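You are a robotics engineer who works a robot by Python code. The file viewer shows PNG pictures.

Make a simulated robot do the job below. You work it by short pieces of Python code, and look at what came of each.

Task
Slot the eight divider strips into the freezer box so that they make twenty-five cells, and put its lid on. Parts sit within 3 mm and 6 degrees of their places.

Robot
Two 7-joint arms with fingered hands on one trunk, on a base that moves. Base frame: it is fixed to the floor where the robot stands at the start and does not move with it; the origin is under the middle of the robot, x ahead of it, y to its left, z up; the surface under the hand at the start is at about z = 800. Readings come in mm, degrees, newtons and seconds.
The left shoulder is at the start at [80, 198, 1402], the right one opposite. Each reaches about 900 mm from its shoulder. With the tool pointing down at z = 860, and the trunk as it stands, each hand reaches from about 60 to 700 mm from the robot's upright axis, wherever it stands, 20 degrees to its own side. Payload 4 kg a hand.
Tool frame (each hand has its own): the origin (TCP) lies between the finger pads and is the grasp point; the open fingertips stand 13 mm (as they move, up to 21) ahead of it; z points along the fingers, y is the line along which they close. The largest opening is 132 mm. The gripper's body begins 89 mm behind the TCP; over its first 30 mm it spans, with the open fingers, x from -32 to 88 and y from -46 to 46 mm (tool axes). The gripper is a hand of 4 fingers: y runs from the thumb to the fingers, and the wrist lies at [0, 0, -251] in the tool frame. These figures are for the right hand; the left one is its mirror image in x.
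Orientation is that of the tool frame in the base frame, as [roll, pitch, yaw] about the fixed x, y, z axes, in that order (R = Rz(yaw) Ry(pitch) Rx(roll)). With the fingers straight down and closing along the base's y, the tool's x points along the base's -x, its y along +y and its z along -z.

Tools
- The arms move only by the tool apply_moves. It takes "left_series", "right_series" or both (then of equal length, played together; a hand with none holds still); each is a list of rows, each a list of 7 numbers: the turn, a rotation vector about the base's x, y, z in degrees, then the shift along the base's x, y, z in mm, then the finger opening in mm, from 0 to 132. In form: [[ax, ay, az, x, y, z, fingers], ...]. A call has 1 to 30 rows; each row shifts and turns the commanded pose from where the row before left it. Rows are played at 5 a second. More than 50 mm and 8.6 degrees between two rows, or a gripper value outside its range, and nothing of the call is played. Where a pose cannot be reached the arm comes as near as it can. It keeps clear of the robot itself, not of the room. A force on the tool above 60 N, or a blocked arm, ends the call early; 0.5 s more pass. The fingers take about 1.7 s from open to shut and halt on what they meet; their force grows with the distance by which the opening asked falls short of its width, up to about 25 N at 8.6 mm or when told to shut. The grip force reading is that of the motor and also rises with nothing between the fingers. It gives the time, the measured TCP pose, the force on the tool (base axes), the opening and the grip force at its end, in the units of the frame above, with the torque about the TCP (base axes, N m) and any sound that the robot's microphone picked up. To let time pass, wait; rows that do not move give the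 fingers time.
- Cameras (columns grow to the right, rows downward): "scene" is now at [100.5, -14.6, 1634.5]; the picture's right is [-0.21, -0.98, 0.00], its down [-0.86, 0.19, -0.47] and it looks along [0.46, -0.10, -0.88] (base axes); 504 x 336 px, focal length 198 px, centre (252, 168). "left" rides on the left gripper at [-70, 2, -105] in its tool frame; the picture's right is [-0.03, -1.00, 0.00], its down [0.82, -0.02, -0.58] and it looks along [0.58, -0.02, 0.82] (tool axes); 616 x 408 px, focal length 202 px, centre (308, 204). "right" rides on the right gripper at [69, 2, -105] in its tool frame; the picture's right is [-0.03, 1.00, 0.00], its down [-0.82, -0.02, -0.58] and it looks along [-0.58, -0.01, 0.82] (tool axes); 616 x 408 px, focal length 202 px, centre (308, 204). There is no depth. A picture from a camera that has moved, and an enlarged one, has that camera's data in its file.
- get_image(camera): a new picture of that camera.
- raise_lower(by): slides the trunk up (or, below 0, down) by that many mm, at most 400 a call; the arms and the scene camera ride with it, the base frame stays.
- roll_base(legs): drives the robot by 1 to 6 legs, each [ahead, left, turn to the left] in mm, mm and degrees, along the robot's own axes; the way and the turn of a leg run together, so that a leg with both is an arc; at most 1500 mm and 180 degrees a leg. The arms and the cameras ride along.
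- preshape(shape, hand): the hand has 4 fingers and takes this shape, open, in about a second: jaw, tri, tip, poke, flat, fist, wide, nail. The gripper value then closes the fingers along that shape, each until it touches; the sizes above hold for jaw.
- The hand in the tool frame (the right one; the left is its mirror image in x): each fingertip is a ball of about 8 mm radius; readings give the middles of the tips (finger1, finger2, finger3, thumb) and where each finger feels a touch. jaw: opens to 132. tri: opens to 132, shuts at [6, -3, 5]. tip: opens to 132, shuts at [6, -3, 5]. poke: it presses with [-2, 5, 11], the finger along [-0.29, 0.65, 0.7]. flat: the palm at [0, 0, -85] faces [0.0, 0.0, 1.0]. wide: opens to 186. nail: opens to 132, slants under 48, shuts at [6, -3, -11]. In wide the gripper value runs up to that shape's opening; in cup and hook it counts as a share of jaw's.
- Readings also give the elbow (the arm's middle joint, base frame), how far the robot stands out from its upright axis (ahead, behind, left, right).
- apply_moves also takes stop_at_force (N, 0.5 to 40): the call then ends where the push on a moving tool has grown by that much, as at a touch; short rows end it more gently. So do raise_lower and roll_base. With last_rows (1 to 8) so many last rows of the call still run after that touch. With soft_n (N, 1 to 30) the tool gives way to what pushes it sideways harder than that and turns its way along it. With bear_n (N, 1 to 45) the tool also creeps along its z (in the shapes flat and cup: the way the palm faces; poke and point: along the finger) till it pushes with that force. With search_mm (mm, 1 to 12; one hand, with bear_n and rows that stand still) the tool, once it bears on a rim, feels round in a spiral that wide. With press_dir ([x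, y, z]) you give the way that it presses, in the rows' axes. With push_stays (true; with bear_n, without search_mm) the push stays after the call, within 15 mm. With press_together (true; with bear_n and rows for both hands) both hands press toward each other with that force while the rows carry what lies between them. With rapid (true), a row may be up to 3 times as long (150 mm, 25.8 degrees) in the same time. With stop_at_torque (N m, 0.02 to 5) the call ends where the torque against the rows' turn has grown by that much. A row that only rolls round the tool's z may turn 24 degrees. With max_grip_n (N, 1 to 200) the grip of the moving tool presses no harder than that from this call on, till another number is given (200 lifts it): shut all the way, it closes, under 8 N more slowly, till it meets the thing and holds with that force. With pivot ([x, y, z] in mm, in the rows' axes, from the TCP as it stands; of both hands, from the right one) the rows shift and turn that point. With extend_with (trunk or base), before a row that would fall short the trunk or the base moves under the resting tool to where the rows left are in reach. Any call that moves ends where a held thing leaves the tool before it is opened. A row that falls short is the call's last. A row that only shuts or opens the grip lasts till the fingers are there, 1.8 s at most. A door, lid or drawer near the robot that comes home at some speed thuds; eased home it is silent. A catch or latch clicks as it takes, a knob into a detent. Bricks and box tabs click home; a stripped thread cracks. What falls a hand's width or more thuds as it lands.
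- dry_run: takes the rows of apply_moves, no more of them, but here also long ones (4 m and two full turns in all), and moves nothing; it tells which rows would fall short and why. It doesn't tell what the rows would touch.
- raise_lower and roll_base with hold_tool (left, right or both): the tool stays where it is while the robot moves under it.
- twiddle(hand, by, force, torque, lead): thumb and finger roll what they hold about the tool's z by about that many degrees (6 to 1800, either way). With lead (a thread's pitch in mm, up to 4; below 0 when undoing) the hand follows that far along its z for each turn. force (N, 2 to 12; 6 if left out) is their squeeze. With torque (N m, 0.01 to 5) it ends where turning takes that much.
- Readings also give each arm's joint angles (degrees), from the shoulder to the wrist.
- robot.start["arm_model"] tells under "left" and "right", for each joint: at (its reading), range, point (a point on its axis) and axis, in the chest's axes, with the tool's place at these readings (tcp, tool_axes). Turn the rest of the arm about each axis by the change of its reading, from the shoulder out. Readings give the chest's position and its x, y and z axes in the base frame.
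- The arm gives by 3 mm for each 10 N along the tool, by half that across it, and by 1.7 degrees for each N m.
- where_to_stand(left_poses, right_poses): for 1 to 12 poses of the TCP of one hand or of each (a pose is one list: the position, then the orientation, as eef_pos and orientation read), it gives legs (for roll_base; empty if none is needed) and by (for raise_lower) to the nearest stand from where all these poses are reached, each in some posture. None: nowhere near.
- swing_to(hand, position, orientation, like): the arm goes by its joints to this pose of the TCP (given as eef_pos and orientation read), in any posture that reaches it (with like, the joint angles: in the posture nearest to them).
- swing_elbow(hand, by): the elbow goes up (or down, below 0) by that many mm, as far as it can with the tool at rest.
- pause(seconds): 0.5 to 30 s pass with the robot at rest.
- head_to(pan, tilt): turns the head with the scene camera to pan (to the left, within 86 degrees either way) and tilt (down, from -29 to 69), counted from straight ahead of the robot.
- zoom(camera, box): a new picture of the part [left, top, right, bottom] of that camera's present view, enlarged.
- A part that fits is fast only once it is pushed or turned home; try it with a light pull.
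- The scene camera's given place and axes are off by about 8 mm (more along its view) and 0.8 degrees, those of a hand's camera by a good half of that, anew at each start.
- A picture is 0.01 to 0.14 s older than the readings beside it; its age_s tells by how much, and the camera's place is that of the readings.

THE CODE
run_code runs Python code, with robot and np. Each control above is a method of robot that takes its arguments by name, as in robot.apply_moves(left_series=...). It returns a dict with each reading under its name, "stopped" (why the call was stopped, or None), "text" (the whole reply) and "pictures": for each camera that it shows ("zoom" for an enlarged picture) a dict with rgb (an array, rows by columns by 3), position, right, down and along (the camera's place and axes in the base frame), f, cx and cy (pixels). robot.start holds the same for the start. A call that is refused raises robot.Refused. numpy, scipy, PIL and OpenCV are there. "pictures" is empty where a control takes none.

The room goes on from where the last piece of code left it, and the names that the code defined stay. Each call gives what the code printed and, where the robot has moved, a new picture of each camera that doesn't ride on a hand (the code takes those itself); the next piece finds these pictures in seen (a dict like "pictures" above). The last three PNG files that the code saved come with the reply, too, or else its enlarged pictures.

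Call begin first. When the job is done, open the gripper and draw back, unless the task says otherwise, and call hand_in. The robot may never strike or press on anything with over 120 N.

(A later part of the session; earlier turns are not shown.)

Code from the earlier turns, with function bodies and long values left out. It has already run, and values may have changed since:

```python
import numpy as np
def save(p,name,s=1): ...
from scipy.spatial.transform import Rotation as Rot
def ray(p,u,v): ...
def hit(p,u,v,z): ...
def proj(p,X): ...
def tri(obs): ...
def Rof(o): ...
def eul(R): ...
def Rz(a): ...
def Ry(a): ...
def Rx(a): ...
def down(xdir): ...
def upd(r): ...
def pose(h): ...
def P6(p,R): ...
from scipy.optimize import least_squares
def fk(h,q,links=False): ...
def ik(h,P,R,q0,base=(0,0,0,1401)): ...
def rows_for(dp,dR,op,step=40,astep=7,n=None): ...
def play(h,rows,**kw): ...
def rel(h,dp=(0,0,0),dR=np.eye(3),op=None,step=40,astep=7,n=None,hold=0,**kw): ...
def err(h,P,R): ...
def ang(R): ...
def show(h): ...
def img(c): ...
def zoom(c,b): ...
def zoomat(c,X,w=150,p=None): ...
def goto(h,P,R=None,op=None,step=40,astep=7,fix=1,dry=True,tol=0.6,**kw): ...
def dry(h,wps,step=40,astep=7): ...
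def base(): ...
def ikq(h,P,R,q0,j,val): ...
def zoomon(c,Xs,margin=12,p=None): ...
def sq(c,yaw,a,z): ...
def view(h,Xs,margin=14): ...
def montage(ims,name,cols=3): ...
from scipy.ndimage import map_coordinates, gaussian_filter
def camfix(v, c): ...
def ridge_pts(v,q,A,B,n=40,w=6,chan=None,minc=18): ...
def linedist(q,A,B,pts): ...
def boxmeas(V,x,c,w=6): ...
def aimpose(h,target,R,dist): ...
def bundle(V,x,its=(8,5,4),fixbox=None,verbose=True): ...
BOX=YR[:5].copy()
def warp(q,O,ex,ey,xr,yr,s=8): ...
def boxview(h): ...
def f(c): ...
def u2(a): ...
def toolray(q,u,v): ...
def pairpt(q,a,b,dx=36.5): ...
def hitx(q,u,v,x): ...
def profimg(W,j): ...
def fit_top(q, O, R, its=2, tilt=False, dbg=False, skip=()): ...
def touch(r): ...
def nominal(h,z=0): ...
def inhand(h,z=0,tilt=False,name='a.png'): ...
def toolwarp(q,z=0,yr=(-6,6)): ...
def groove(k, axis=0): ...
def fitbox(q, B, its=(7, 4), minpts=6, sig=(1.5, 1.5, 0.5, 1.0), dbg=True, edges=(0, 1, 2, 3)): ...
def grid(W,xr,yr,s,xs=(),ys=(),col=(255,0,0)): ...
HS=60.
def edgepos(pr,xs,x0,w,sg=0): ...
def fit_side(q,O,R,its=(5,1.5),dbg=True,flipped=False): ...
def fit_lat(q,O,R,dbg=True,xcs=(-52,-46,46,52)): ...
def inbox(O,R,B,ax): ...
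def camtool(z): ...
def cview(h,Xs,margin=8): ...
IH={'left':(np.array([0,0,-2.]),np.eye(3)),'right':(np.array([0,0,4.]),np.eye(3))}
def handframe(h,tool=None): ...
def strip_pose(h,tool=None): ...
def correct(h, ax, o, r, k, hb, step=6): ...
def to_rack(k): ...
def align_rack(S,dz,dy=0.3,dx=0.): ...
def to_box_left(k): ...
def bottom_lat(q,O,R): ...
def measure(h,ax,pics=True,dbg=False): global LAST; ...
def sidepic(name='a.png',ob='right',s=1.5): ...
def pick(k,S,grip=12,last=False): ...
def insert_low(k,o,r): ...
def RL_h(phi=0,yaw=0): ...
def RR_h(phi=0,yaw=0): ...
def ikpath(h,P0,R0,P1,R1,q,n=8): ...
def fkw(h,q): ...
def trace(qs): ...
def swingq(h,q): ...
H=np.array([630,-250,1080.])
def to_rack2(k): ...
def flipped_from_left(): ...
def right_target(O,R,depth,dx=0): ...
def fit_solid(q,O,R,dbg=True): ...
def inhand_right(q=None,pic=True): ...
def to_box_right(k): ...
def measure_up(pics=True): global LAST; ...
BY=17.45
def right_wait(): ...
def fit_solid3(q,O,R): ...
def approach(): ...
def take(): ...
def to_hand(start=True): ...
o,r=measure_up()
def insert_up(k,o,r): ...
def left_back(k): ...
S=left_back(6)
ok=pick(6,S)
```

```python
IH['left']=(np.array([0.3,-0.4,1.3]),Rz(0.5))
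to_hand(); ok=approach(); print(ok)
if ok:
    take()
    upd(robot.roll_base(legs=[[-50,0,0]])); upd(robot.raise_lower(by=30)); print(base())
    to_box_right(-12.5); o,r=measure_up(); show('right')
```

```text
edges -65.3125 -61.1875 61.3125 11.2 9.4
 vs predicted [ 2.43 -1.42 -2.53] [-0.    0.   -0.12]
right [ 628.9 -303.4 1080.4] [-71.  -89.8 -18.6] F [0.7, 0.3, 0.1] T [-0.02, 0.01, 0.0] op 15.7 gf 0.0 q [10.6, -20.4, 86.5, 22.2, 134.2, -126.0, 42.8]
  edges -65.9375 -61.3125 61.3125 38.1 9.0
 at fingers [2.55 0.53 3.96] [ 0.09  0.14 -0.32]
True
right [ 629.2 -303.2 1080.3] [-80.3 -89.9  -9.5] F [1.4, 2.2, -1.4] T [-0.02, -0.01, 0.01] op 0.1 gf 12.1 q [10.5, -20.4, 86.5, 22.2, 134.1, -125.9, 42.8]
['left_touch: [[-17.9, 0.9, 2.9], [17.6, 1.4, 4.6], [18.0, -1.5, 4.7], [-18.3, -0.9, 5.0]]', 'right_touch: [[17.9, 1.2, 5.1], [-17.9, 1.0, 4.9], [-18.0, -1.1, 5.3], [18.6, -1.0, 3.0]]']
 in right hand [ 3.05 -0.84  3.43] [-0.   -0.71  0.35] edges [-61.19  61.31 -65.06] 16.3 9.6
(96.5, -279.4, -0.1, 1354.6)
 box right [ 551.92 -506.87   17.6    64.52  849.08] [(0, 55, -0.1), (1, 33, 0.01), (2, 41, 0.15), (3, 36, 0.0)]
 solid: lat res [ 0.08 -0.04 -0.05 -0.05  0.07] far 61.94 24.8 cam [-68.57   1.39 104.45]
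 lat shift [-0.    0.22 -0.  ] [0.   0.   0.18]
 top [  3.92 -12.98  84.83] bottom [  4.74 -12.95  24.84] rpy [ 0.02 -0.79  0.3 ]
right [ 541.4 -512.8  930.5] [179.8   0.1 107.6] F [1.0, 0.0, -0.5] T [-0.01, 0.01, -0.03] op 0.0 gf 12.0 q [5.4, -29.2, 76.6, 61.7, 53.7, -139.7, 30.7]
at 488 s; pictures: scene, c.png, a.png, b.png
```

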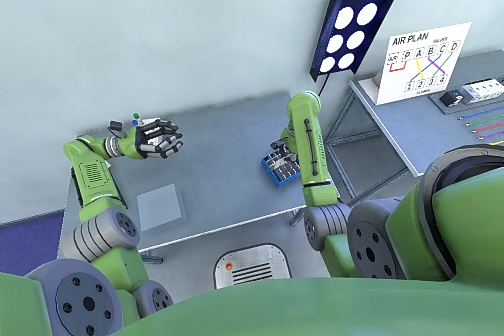

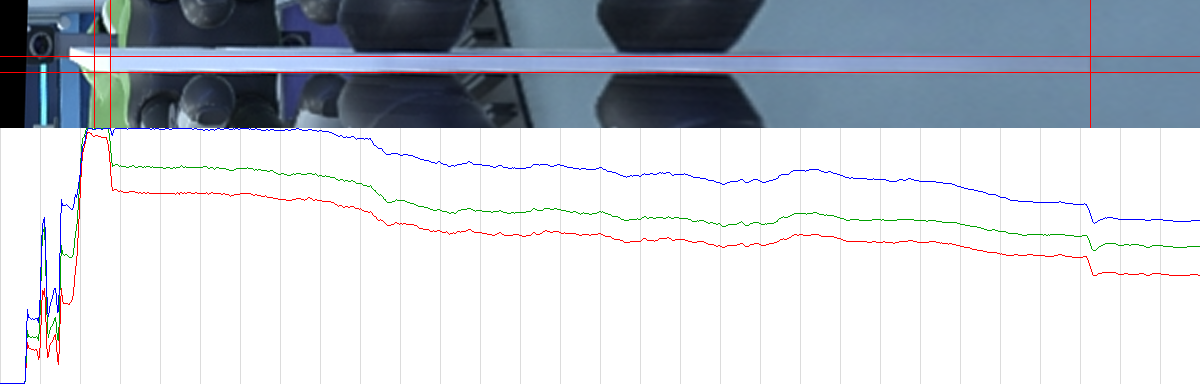

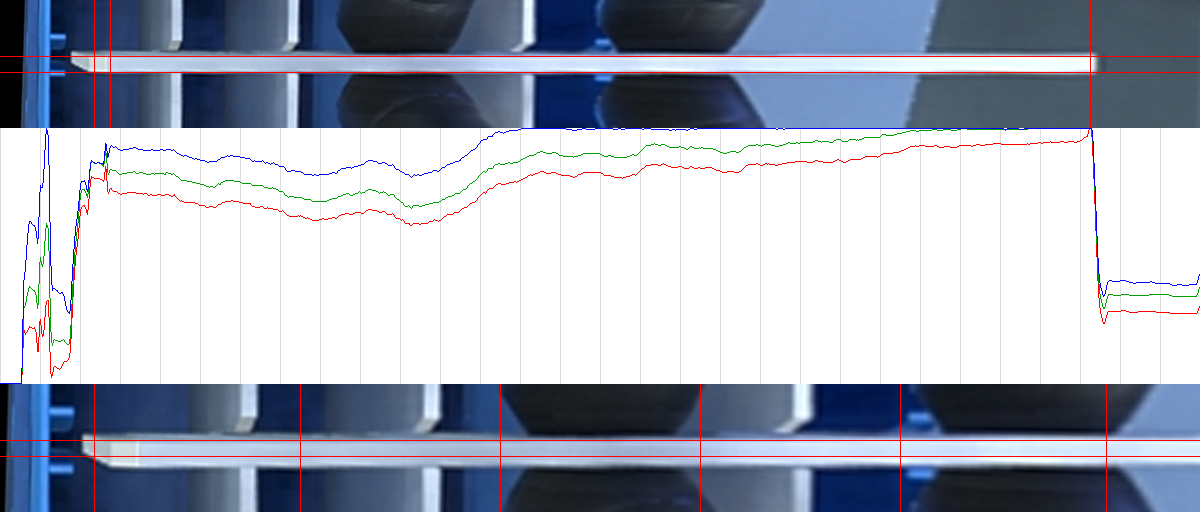

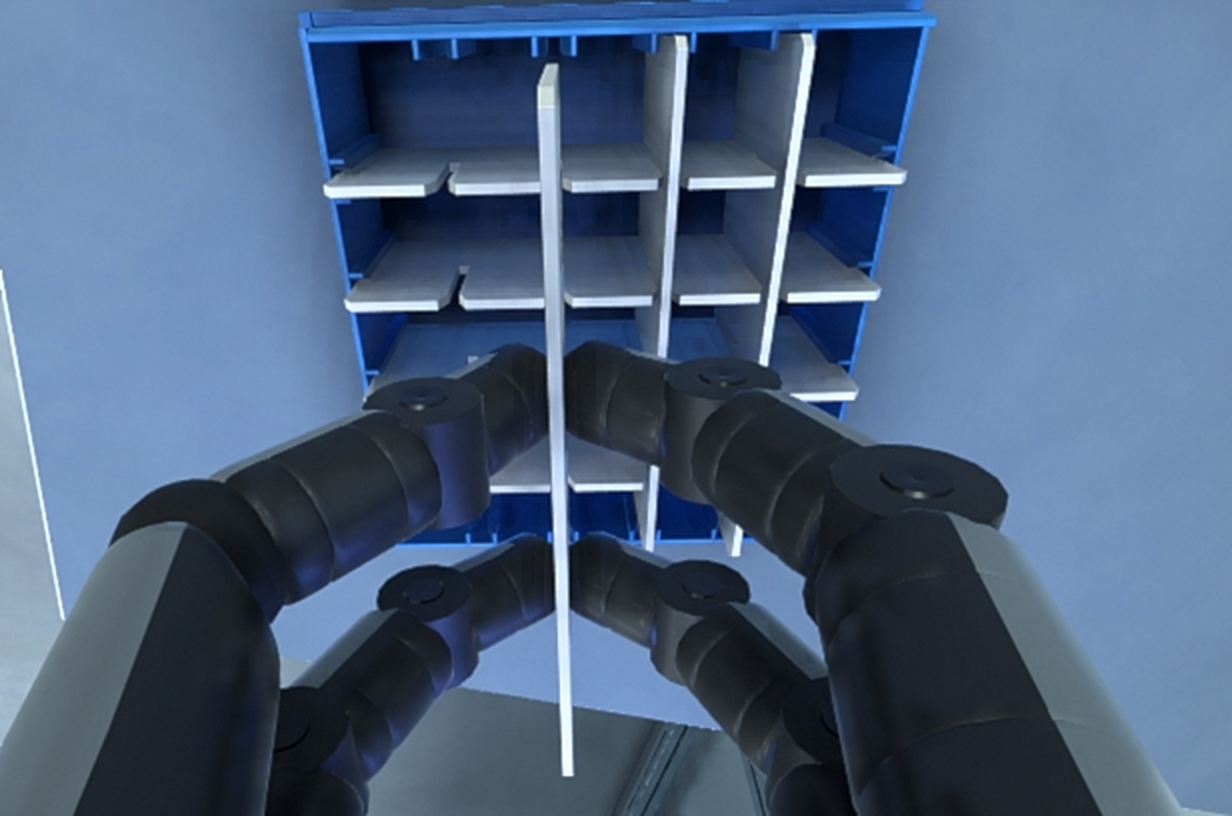

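```python
def refit_up(q):
    for it in range(3):
        O,R=strip_pose('right',q['tool']); O,R,xf,c,Wd=fit_solid(q,O,R,dbg=False)
        W=warp(q,O,R[:,0],R[:,1],(-75,75),(-8,8),8).astype(float); xs=np.arange(W.shape[1])/8-75+1/16; ys=8-(np.arange(128)+.5)/8
        pm=W[44:84,:,0].max(0); pr=W[60:68,:,0].mean(0)
        j=np.where((pm>125)&(xs>-69))[0][0]; xb=xs[j]
        col=W[44:84,j+2:j+5,0].mean(1); yb=np.mean(ys[44:84][col>125])
        pb=W[60:68,:,2].mean(0); d=gaussian_filter(pb-pr,1.5); xn,en=edgepos(pb-pr,xs,-61.25,1.2,1)
        pts=np.array([[-61.25,0],[61.25,0],[-63.25,-57]]); ob=np.array([xn,xf,xb])
        def f(p):
            X=pts[:,0]+p[0]+np.radians(p[2])*pts[:,1]; Zz=pts[:,1]+p[1]-np.radians(p[2])*pts[:,0]
            return (c[0]+(X-c[0])*c[2]/(c[2]-Zz)-ob)/.15
        p=least_squares(f,[0,0,0]).x; ybw=c[1]+(yb-c[1])*(c[2]+57)/c[2]
        O=O+R@np.array([p[0],0,p[1]]); R=R@Ry(p[2])@Rx(np.degrees(ybw/57)); Ph,Rh=handframe('right',q['tool']); IH['right']=(Rh.T@(O-Ph),Rh.T@R)
    print(' refit',IH['right'][0],eul(IH['right'][1]),ob,round(ybw,2))
refit_up(LAST['ql']); o,r=measure_up(); correct('right',-90,o,r,-12.5,19); o,r=measure_up(); correct('right',-90,o,r,-12.5,17.5); o,r=measure_up(); show('right')
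```

```text
refit [ 2.5  -0.6   5.45] [0.39 0.28 0.55] [-61.19  61.19 -65.56] 0.18
 box right [ 551.92 -506.87   17.59   64.52  849.09] [(0, 56, -0.08), (1, 33, 0.01), (2, 40, 0.12), (3, 36, -0.0)]
 solid: lat res [-0.   -0.    0.02 -0.07  0.06] far 61.31 25.4 cam [-69.81   2.07 101.21]
 lat shift [-0. -0.  0.] [-0.    0.   -0.01]
 top [  3.37 -12.74  86.85] bottom [  3.15 -12.31  26.85] rpy [0.41 0.2  0.52]
 box right [ 551.02 -508.71   17.56   64.52  848.4 ] [(0, 56, -0.1), (1, 34, 0.09), (2, 17, -0.4), (3, 33, 0.11)]
 solid: lat res [-0.02 -0.03  0.08  0.05 -0.08] far 61.31 24.1 cam [-69.81   2.06 101.21]
 lat shift [-0. -0.  0.] [-0.    0.   -0.02]
 top [  0.75 -12.6   78.63] bottom [  0.94 -12.39  18.63] rpy [ 0.2  -0.18  0.11]
 box right [ 552.06 -507.58   17.62   64.52  849.32] [(0, 53, 0.0), (1, 33, -0.02), (2, 6, 0.21), (3, 30, -0.04)]
 solid: lat res [ 0.03  0.03 -0.1   0.02  0.02] far 61.44 23.9 cam [-69.81   2.1  101.21]
 lat shift [-0.   -0.03 -0.  ] [ 0.    0.   -0.01]
 top [ -1.17 -13.31  76.97] bottom [ -1.19 -13.53  16.97] rpy [-0.21  0.02  0.11]
right [ 539.3 -509.1  921.9] [-179.4    0.4  107.3] F [-0.1, 0.1, -1.0] T [0.02, 0.0, 0.01] op 0.0 gf 12.3 q [4.4, -28.9, 75.3, 61.3, 52.4, -138.5, 31.0]
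at 490 s; pictures: scene, a.png, b.png
```

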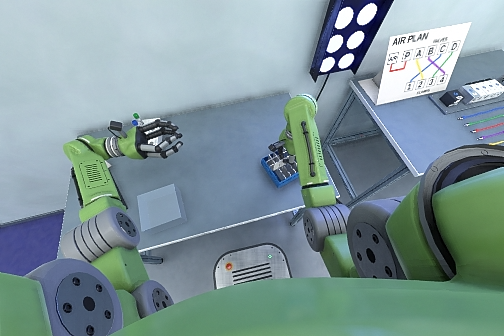

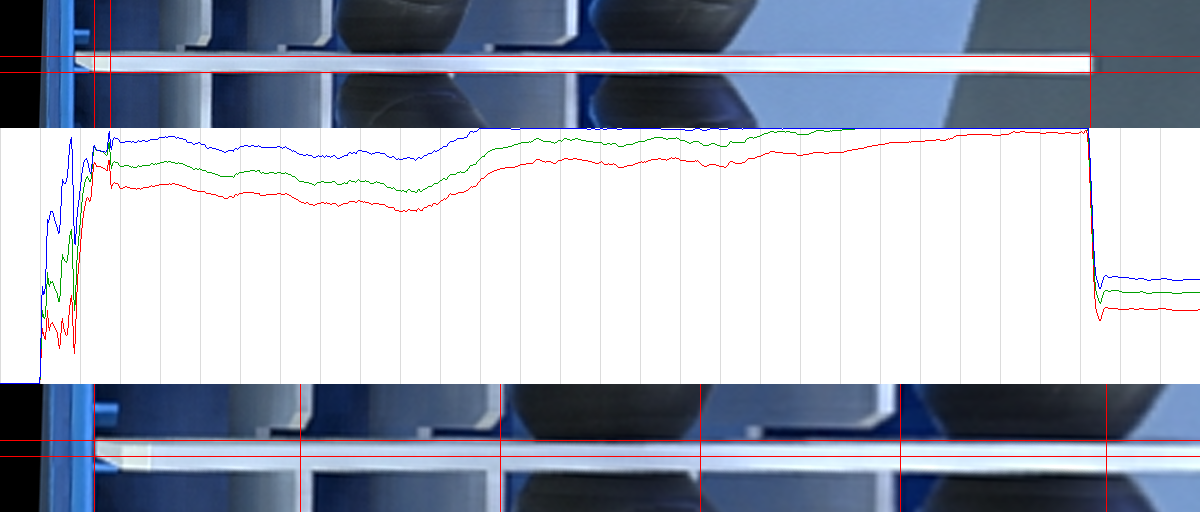

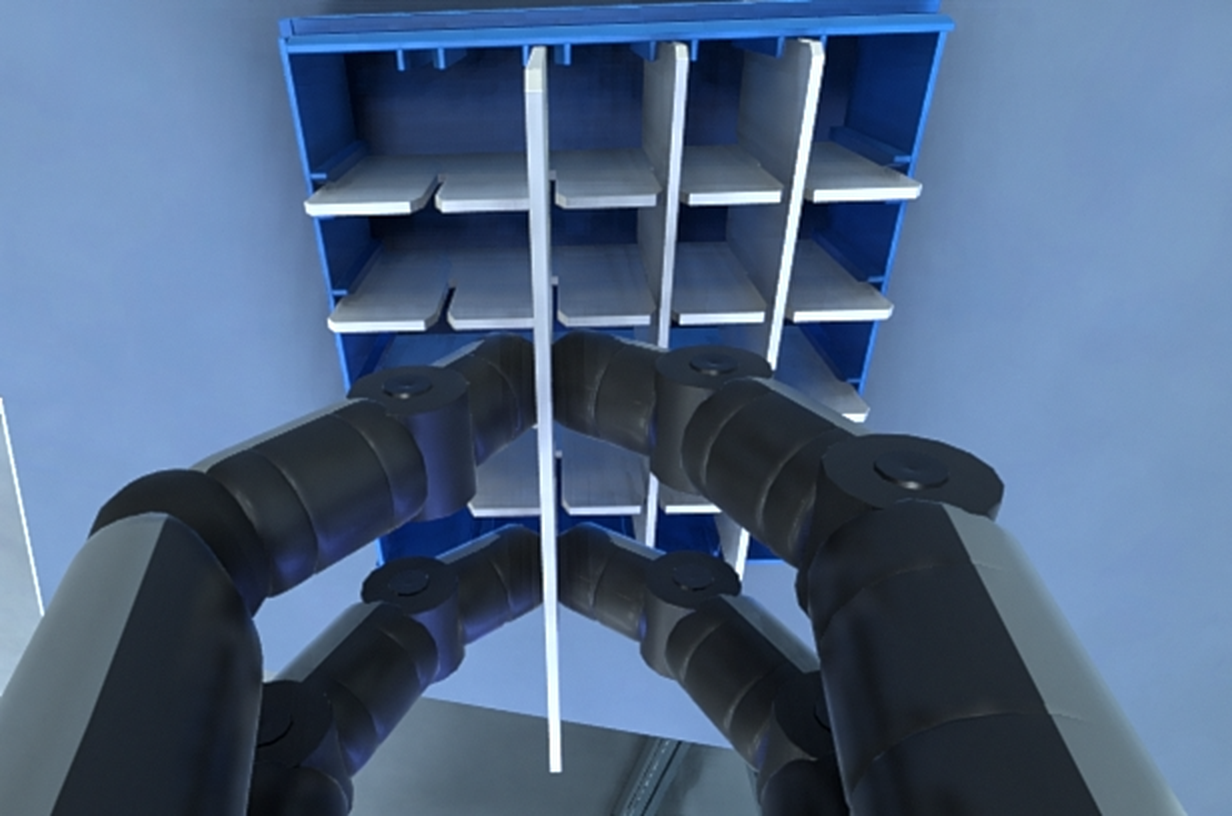

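```python
def fine(k,o,r,hb=17.5,n=4):
    for i in range(n):
        b=o-HS*r[:,2]; e=np.array([0,k])-b[:2]
        if abs(e).max()<.65 and ang(r)<.5: return o,r,True
        Rb=Rz(BOX[2]-90); dp=Rb@np.r_[e*.6,(hb-b[2])*.6]
        dR=Rot.from_rotvec(Rb@Rot.from_matrix(r.T).as_rotvec()*.6).as_matrix() if ang(r)>.35 else np.eye(3)
        arm=np.array([0,0,-55.]); rel('right',dp+arm-dR@arm,dR,n=1,hold=2); o,r=measure_up()
    return o,r,False
def insert_up(k,o,r):
    r_=rel('right',[0,0,-22],n=28,stop_at_force=3); show('right')
    if r_['stopped']: measure_up(); return False
    r_=rel('right',[0,0,-20],n=20,stop_at_force=3); show('right'); print(touch(r_))
    o,r=measure_up()
    if o[2]>42: return False
    r_=rel('right',op=10,hold=5); print(touch(r_)); rel('right',[0,0,30],n=6,hold=1)
    q=cview('right',np.r_[sq(BOX[:2],BY,66,849),sq(BOX[:2],BY,66,865)],4); save(q,'a.png',1.5)
    sc=img('scene'); save(zoomat('scene',np.r_[BOX[:2],865],84,sc),'c.png',2)
    return True
o,r,ok=fine(-12.5,o,r); print(ok)
if ok: print(insert_up(-12.5,o,r))
```

```text
box right [ 552.16 -508.22   17.54   64.52  848.97] [(0, 56, -0.12), (1, 33, 0.01), (2, 10, -1.51), (3, 31, -0.02)]
 solid: lat res [ 0.01  0.02 -0.06  0.    0.02] far 61.19 18.2 cam [-69.81   2.4  101.21]
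 lat shift [-0.   -0.13  0.  ] [0.   0.   0.15]
 top [ -0.18 -12.55  77.62] bottom [ -0.22 -12.83  17.62] rpy [-0.27  0.03  0.13]
True
right [ 539.3 -510.1  897.8] [-179.4    0.4  107.3] F [0.7, 0.0, -0.4] T [-0.01, 0.01, 0.02] op 0.0 gf 11.8 q [4.7, -27.6, 70.9, 62.0, 49.1, -133.9, 27.5]
right [ 539.7 -509.6  878.6] [-179.4    0.3  107.3] F [0.6, 0.0, -0.1] T [0.01, 0.01, 0.0] op 0.0 gf 12.4 q [4.5, -26.5, 67.4, 62.0, 46.4, -129.8, 25.0]
['right_touch: [[17.9, 1.0, 5.1], [-17.6, 0.9, 4.4], [-18.0, -1.3, 3.9], [18.1, -1.1, 4.7]]']
 box right [ 552.03 -507.59   17.54   64.52  848.31] [(0, 37, -0.0), (1, 23, 0.01), (2, 20, 0.01), (3, 26, -0.0)]
 solid: lat res [-0.01 -0.01  0.02  0.06 -0.06] far 61.31 15.2 cam [-69.82   2.15 101.21]
 lat shift [-0.   -0.24  0.  ] [-0.    0.   -0.15]
 top [ -0.07 -13.13  34.58] bottom [ -0.18 -13.4  -25.42] rpy [-0.26  0.1   0.18]
[]
True
at 505 s; pictures: scene, b.png, a.png, c.png
```

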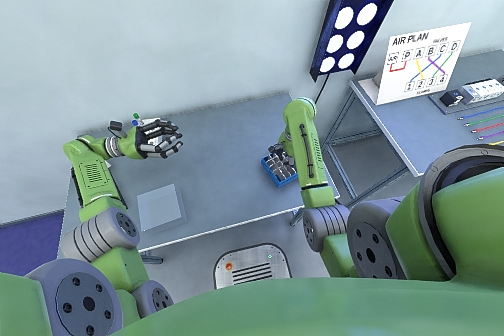

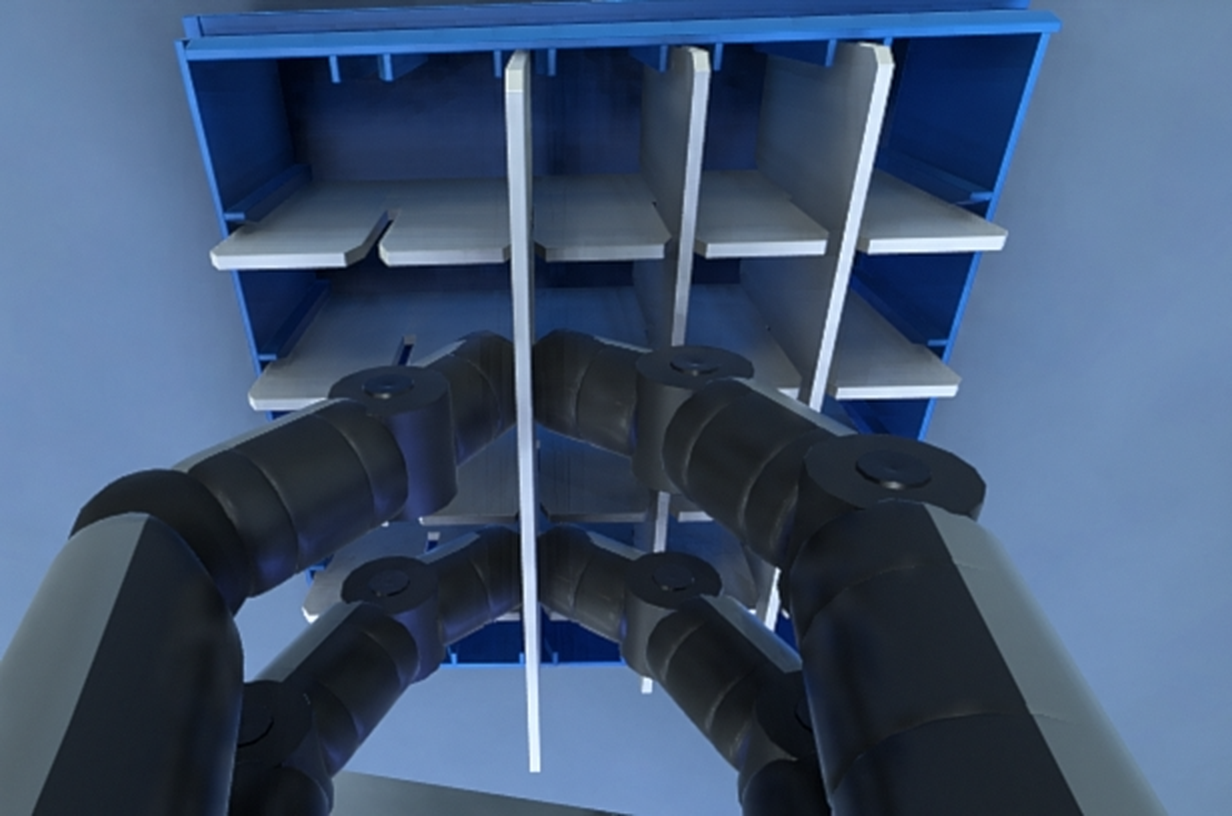

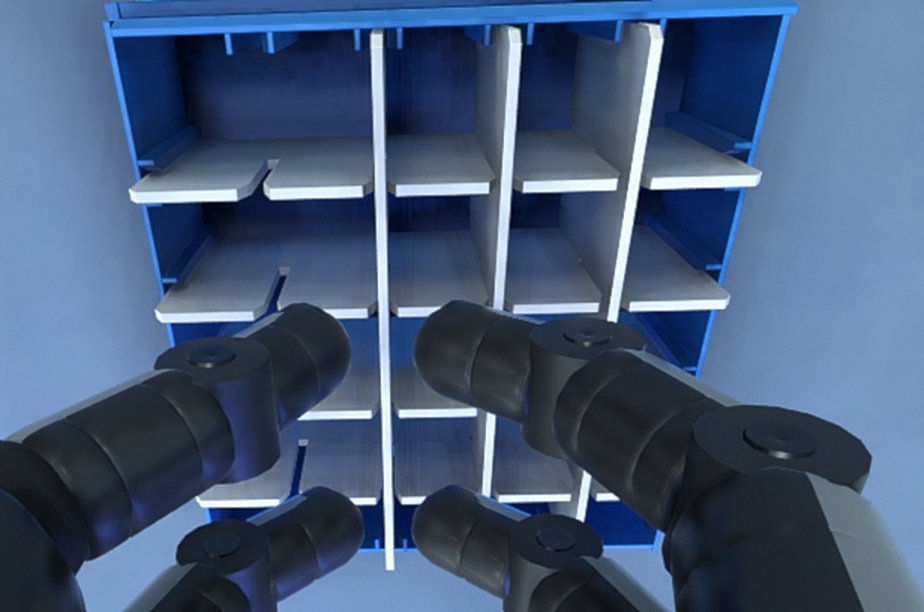

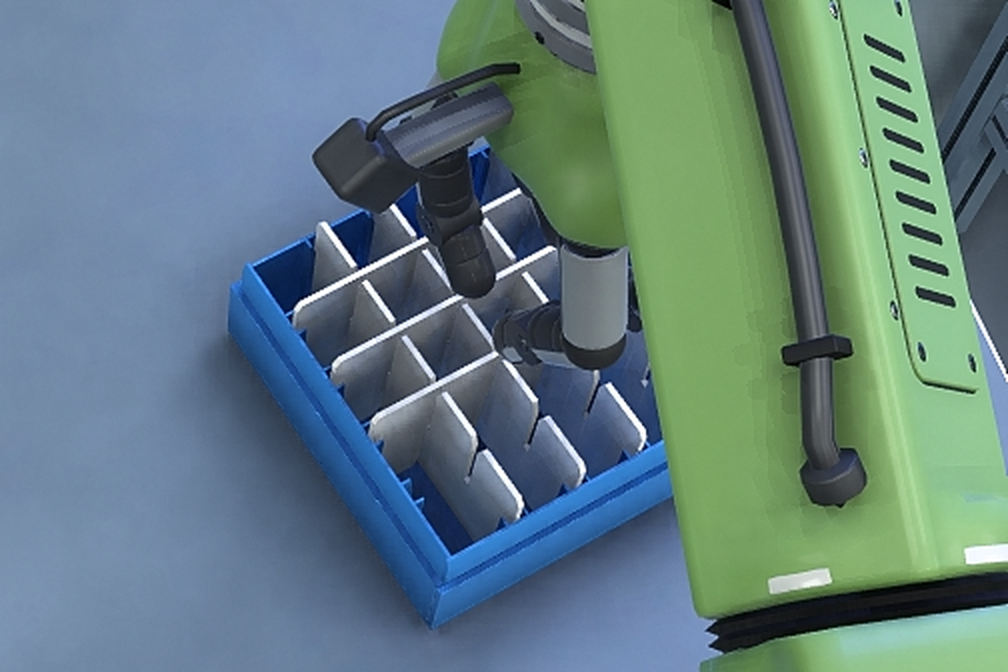

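```python
P,_=pose('right'); goto('right',[P[0],P[1],950],fix=0)
goto('right',[570,-490,975],down(107),fix=0)
goto('right',[580,-440,1030],Rx(45)@down(100),fix=0,op=24)
goto('right',H+[-45,-130,0],RR_h(),fix=0)
upd(robot.raise_lower(by=-20)); upd(robot.roll_base(legs=[[90,0,0]])); print(base()); show('left'); show('right')
goto('left',[670,-60,1015],Rx(-45)@down(90),fix=0,op=8.5)
goto('left',[660,110,995],down(100),fix=0)
S=to_rack2(7); ok=pick(7,S,last=True); print(ok)
```

```text
(190.1, -280.4, -0.2, 1329.6)
left [ 673.9 -150.7 1087.9] [-158.4   89.8  111. ] F [0.9, 1.2, 0.3] T [0.02, -0.02, 0.03] op 14.1 gf 0.0 q [24.5, -8.6, 85.3, 6.8, 151.0, -152.8, 56.8]
right [ 678.7 -380.1 1058.4] [-152.4  -89.7   62.5] F [-0.4, 0.1, 1.1] T [-0.02, 0.01, -0.01] op 23.2 gf 0.2 q [20.4, -9.9, 79.4, 12.3, 142.4, -142.5, 47.0]
res [-0.08  0.31  0.07 -0.12  0.03 -0.08 -0.07  0.07  0.  ] [ 0.01 -0.05  0.01  0.08 -0.05]
 strip [704.99 289.04 865.91] 115.16297183463519 in tool [-1.27  0.03 23.43] ang 0.262379074136378
res [ 0.09  0.08  0.08 -0.13 -0.03 -0.16 -0.04  0.07  0.  ] [ 0.   -0.01 -0.01  0.04 -0.02]
 strip [705.43 289.86 865.16] 115.13432394487825 in tool [ 0.43  0.17 16.19] ang 0.1538614498595604
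left [704.8 288.5 873.7] [-179.7    0.3  115.3] F [-0.3, 0.1, -0.6] T [-0.02, 0.02, -0.02] op 7.8 gf 0.0 q [40.5, 37.5, 26.5, 27.2, 36.6, -111.6, 21.3]
[]
left [706.5 288.5 862. ] [-179.7    0.2  115.3] F [-0.8, -0.1, -0.7] T [-0.03, 0.01, -0.02] op 7.8 gf 0.1 q [40.4, 39.2, 23.4, 26.4, 34.9, -108.3, 19.8]
res [ 0.05  0.07  0.22 -0.21 -0.1  -0.07  0.07 -0.03  0.  ] [0. 0. 0. 0. 0.]
 before grip [ 1.01 -0.07 -4.01]
left [706.1 288.5 862.4] [-179.7    0.3  115.3] F [0.5, -0.4, 1.9] T [0.01, 0.01, 0.02] op 0.1 gf 11.9 q [40.4, 39.0, 23.6, 26.5, 35.0, -108.5, 19.9]
['left_touch: [[-18.1, 1.4, 3.3], [18.2, 0.8, 4.2], [18.4, -1.2, 5.2], [-18.4, -0.9, 5.1]]']
left [706.5 288.4 941.1] [-179.7    0.3  115.3] F [-1.2, -0.6, 0.6] T [0.01, 0.0, 0.03] op 0.1 gf 12.0 q [40.4, 35.9, 37.8, 26.1, 43.7, -124.3, 28.5]
['left_touch: [[-18.4, 1.1, 3.9], [18.5, 1.0, 3.9], [17.8, -1.3, 5.4], [-17.8, -0.9, 5.2]]']
True
at 533 s; pictures: scene, a.png, b.png
```

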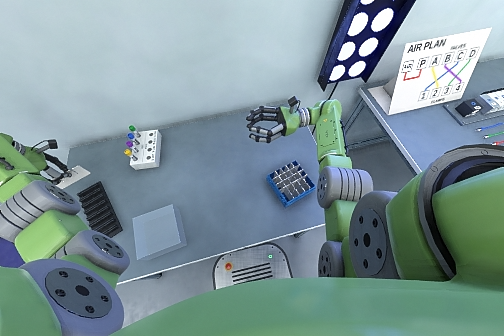

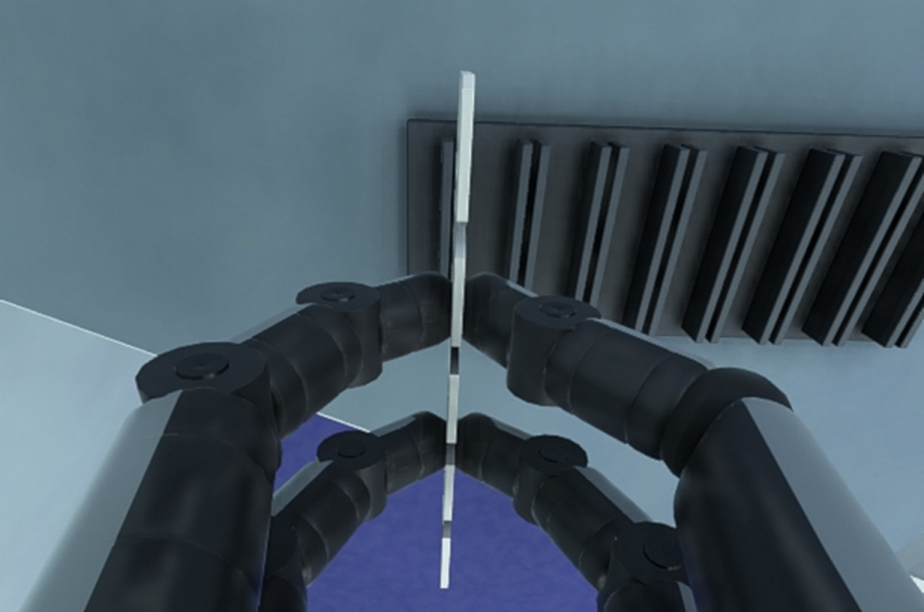

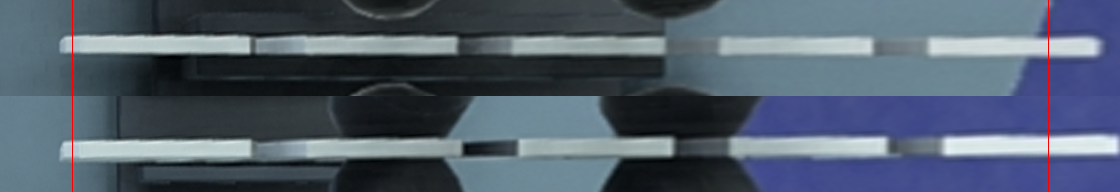

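```python
IH['left']=(np.array([1.0,-0.3,6.5]),Rz(0.2))
rel('left',[0,-20,45],n=3); upd(robot.roll_base(legs=[[-45,0,0]])); print(base())
goto('right',H+[0,-130,0],RR_h(),fix=0)
to_hand(); ok=approach(); print(ok)
if ok:
    take()
    upd(robot.roll_base(legs=[[-65,0,0]])); upd(robot.raise_lower(by=30)); print(base())
    to_box_right(-37.5); o,r=measure_up(); refit_up(LAST['ql']); o,r=measure_up(); show('right')
```

```text
(137.5, -279.2, 0.0, 1327.4)
  edges -66.3125 -61.3125 61.3125 33.8 10.1
 vs predicted [ 2.03  0.97 -1.98] [0.   0.   0.94]
right [ 631.2 -300.  1080.9] [  35.2  -89.4 -124.8] F [-0.5, 0.1, 0.3] T [0.02, -0.01, 0.01] op 16.4 gf 0.0 q [10.0, -19.5, 87.4, 21.1, 134.4, -125.4, 42.7]
  edges -65.9375 -61.1875 61.1875 32.0 10.4
 at fingers [ 3.09 -0.37  2.76] [ 0.26 -0.22  0.02]
True
right [ 631.1 -300.  1080.6] [  33.9  -89.5 -123.4] F [-0.3, 1.1, 0.4] T [0.0, -0.04, 0.0] op 0.0 gf 11.9 q [10.0, -19.5, 87.4, 21.1, 134.3, -125.4, 42.7]
['left_touch: [[-18.4, 1.0, 4.3], [18.6, 0.7, 4.4], [18.2, -0.3, 3.6], [-17.9, -1.3, 5.5]]', 'right_touch: [[17.7, 2.6, 4.6], [-18.0, 1.9, 4.9], [-18.6, 0.1, 4.8], [17.8, 0.2, 4.8]]']
 in right hand [2.64 0.5  4.16] [-0.    0.77  0.  ] edges [-61.19  61.19 -65.94] 36.2 7.2
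(77.8, -279.8, -0.2, 1342.5)
 box right [ 551.42 -508.64   17.48   64.52  849.2 ] [(0, 54, -0.15), (1, 36, 0.28), (2, 23, -0.51), (3, 38, 0.19)]
 solid: lat res [ 0.02  0.02 -0.08  0.08 -0.04] far 61.94 20.5 cam [-70.84  -0.57 101.92]
 lat shift [-0.   -0.04  0.  ] [-0.    0.   -0.19]
 top [  3.58 -37.55  83.58] bottom [  2.8  -37.84  23.58] rpy [-0.28  0.75  0.03]
 refit [2.52 0.49 4.08] [ 0.13  0.12 -0.19] [-61.19  61.31 -65.44] -0.01
 box right [ 551.35 -508.68   17.49   64.52  849.28] [(0, 55, -0.21), (1, 36, 0.39), (2, 23, -0.62), (3, 39, 0.19)]
 solid: lat res [ 0.    0.   -0.02  0.07 -0.06] far 61.19 23.5 cam [-69.57  -0.39 102.79]
 lat shift [ 0.   -0.05  0.  ] [-0.    0.   -0.07]
 top [  3.44 -37.47  83.43] bottom [  3.34 -37.63  23.43] rpy [-0.15  0.1  -0.17]
right [ 515.2 -518.8  929.7] [-179.7    0.   107.6] F [0.0, 0.0, -1.1] T [0.01, 0.01, -0.01] op 0.0 gf 11.7 q [6.5, -30.8, 79.6, 61.4, 55.9, -142.8, 31.9]
at 565 s; pictures: scene, c.png, a.png, b.png
```

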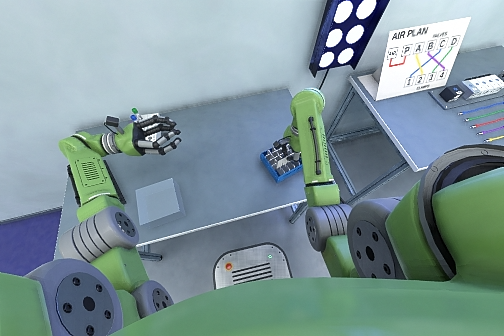

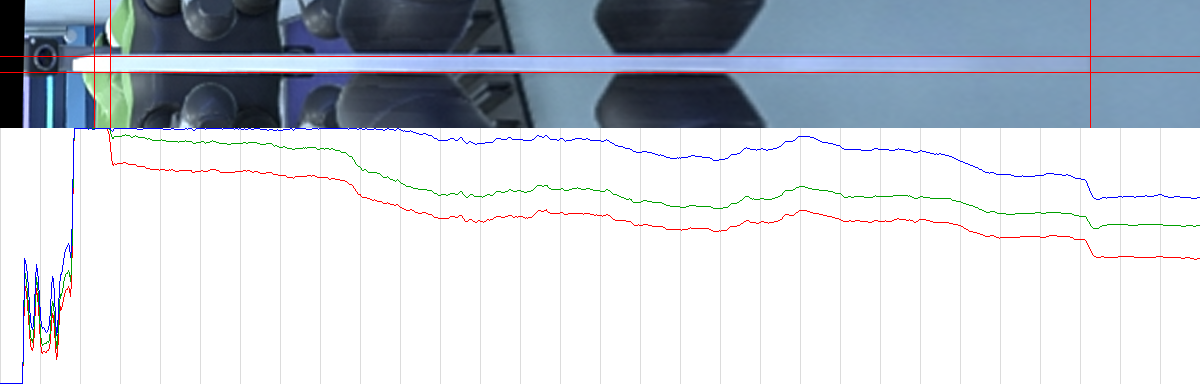

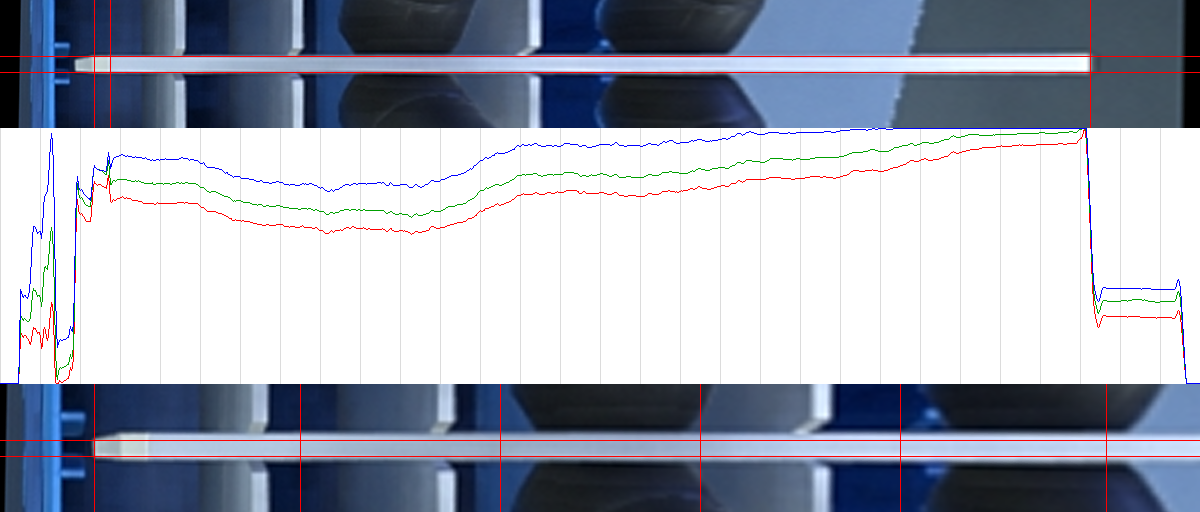

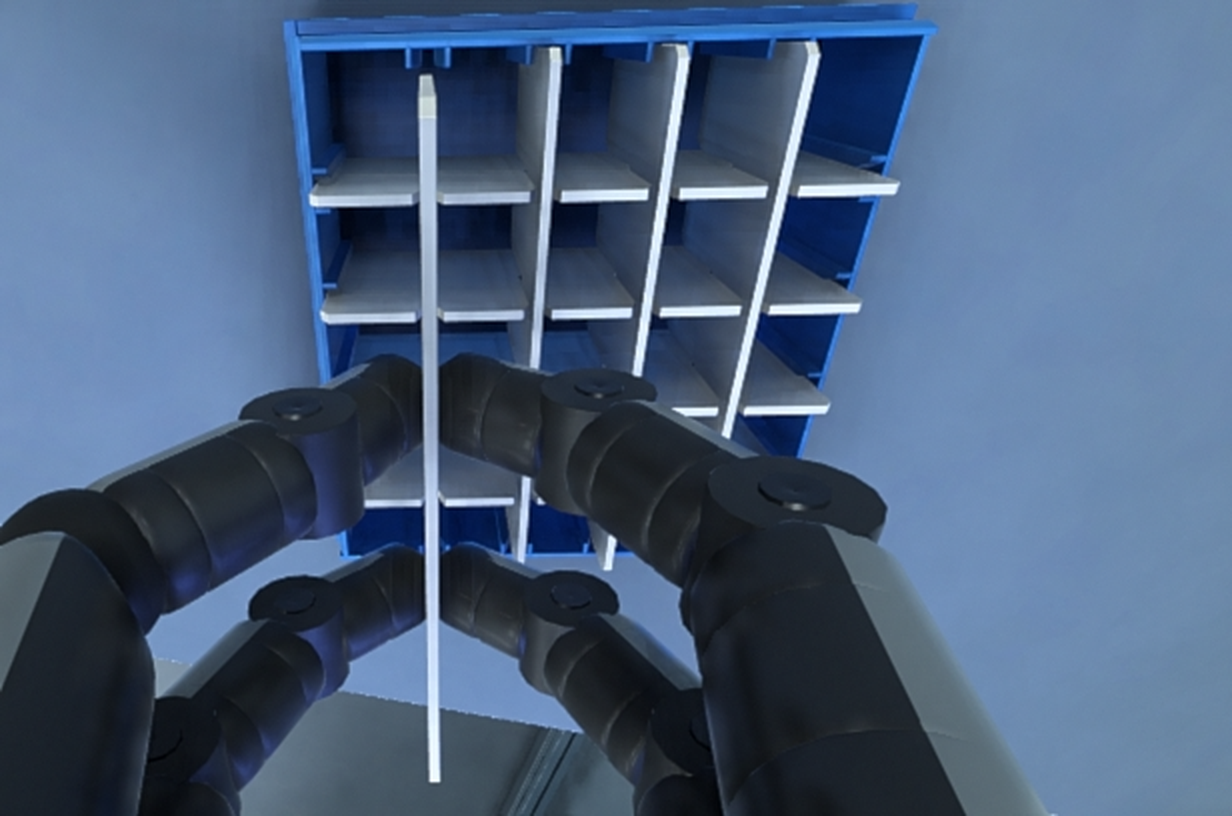

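```python
correct('right',-90,o+[-0.6,0,0],r,-37.5,18.5); o,r=measure_up()
o,r,ok=fine(-37.5,o,r); print(ok)
if ok: print(insert_up(-37.5,o,r))
```

```text
box right [ 551.95 -507.73   17.65   64.52  850.41] [(0, 49, -0.1), (1, 37, 0.19), (2, 10, -0.7), (3, 34, 0.09)]
 solid: lat res [-0.02 -0.02  0.08 -0.08  0.04] far 61.19 20.5 cam [-69.57  -0.42 102.79]
 lat shift [ 0.   -0.02  0.  ] [-0.    0.   -0.08]
 top [ -0.74 -37.44  78.98] bottom [ -0.77 -37.56  18.98] rpy [-0.12  0.03 -0.24]
 box right [ 550.52 -507.8    17.5    64.52  848.96] [(0, 52, -0.12), (1, 35, 0.24), (2, 10, -0.89), (3, 35, 0.09)]
 solid: lat res [ 0.01  0.01 -0.02 -0.06  0.06] far 61.31 19.0 cam [-69.57  -0.38 102.79]
 lat shift [ 0.   -0.02 -0.  ] [-0.    0.   -0.04]
 top [  0.03 -37.83  77.56] bottom [ -0.06 -38.08  17.57] rpy [-0.24  0.08 -0.23]
True
right [ 512.9 -516.5  901.7] [-179.8    0.   107.6] F [0.9, -0.2, -0.6] T [0.0, 0.0, -0.01] op 0.0 gf 12.1 q [6.0, -30.1, 73.7, 63.6, 51.5, -136.8, 27.9]
right [ 512.7 -516.6  881.4] [-179.8    0.   107.6] F [0.6, -0.3, -0.3] T [0.03, 0.02, 0.02] op 0.0 gf 12.2 q [6.1, -28.9, 70.0, 63.9, 48.7, -132.8, 25.0]
['right_touch: [[18.2, 1.8, 5.1], [-17.8, 1.7, 5.9], [-18.2, 0.2, 5.6], [18.8, 0.2, 4.7]]']
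 box right [ 550.86 -507.59   17.43   64.52  848.68] [(0, 39, -0.09), (1, 29, 0.3), (2, 21, -0.33), (3, 34, 0.14)]
 solid: lat res [ 0.01  0.01 -0.02 -0.06  0.06] far 61.44 17.8 cam [-69.57   0.01 102.79]
 lat shift [-0.   -0.33  0.  ] [0.   0.   0.03]
 top [  0.42 -38.31  37.06] bottom [  0.44 -38.41 -22.94] rpy [-0.1  -0.02 -0.08]
[]
True
at 580 s; pictures: scene, b.png, a.png, c.png
```

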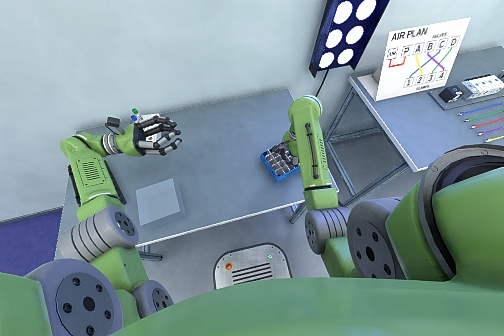

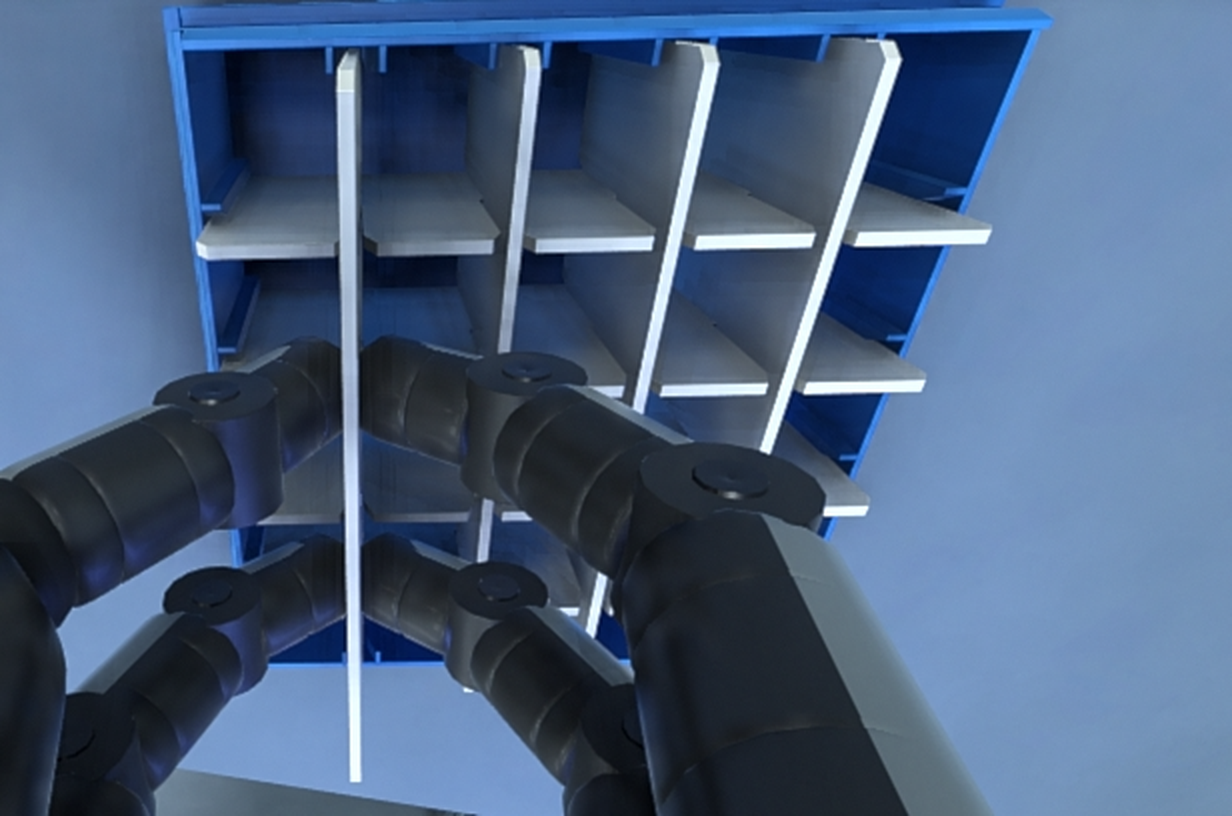

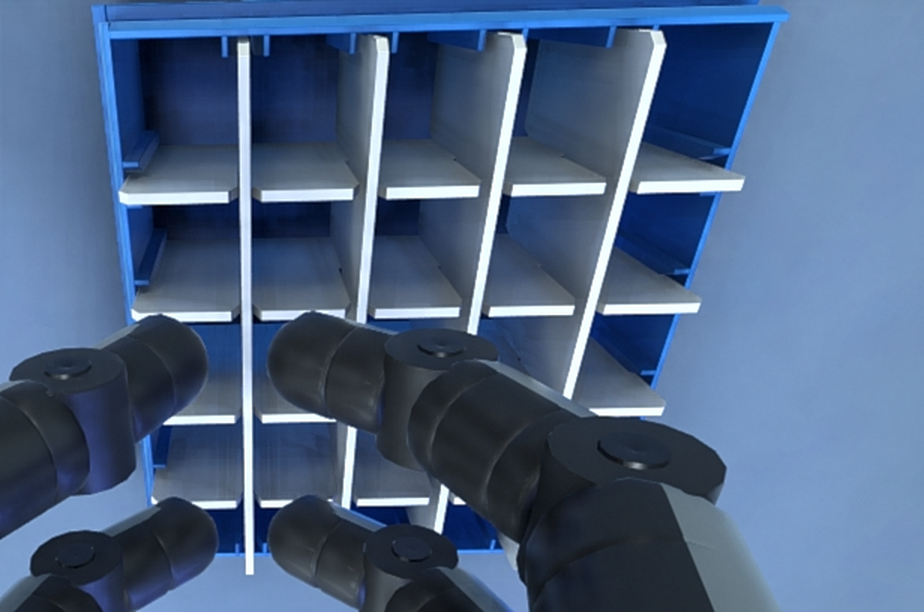

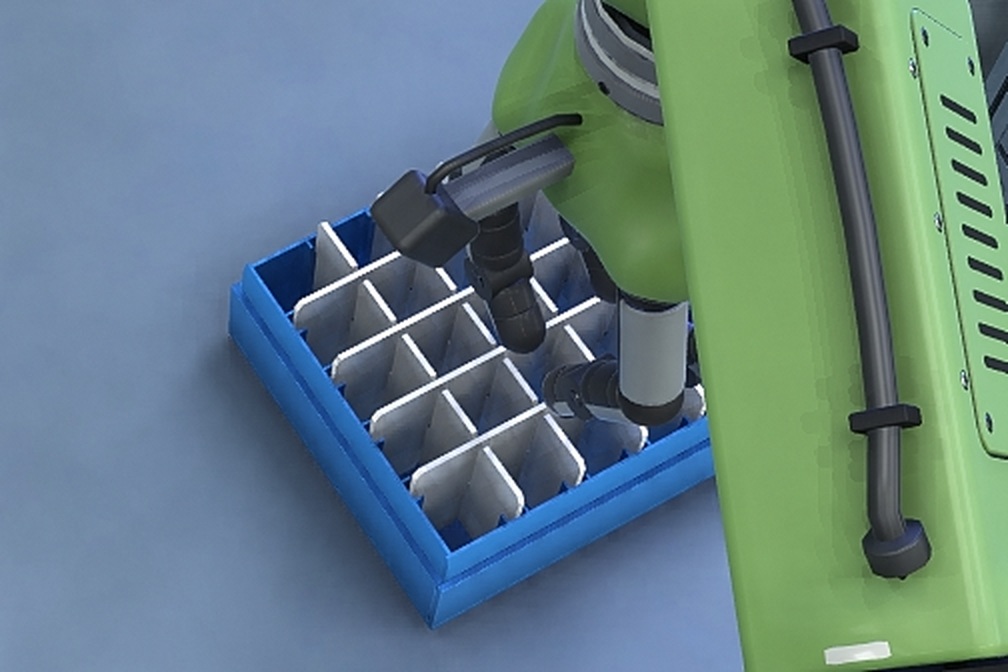

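```python
rel('right',[0,0,30],n=3); rel('right',op=132,hold=8)
R=down(BY+90)@Ry(-15); goto('right',aimpose('right',np.r_[BOX[:2],855],R,205),R,fix=0); show('right')
qt=cview('right',np.r_[sq(BOX[:2],BY,68,849),sq(BOX[:2],BY,66,865)],4); save(qt,'a.png',2); Bt=fitbox(qt,BOX)
goto('right',[560,-600,985],down(107),fix=0)
Rl=down(BY+270-360)@Ry(50); print(Rl)
```

```text
right [ 537.  -468.1  923.7] [179.8  14.9 107.4] F [0.7, 0.4, 0.7] T [-0.01, 0.01, 0.01] op 131.8 gf 0.1 q [-11.4, -28.0, 75.3, 62.4, 35.9, -136.5, 40.4]
 box right [ 552.63 -506.93   17.67   64.52  848.78] [(0, 54, -0.05), (1, 37, -0.03), (2, 52, -0.07), (3, 42, -0.01)]
[[ 0.19 -0.95  0.23]
 [-0.61 -0.3  -0.73]
 [ 0.77  0.   -0.64]]
at 587 s; pictures: scene, a.png
```

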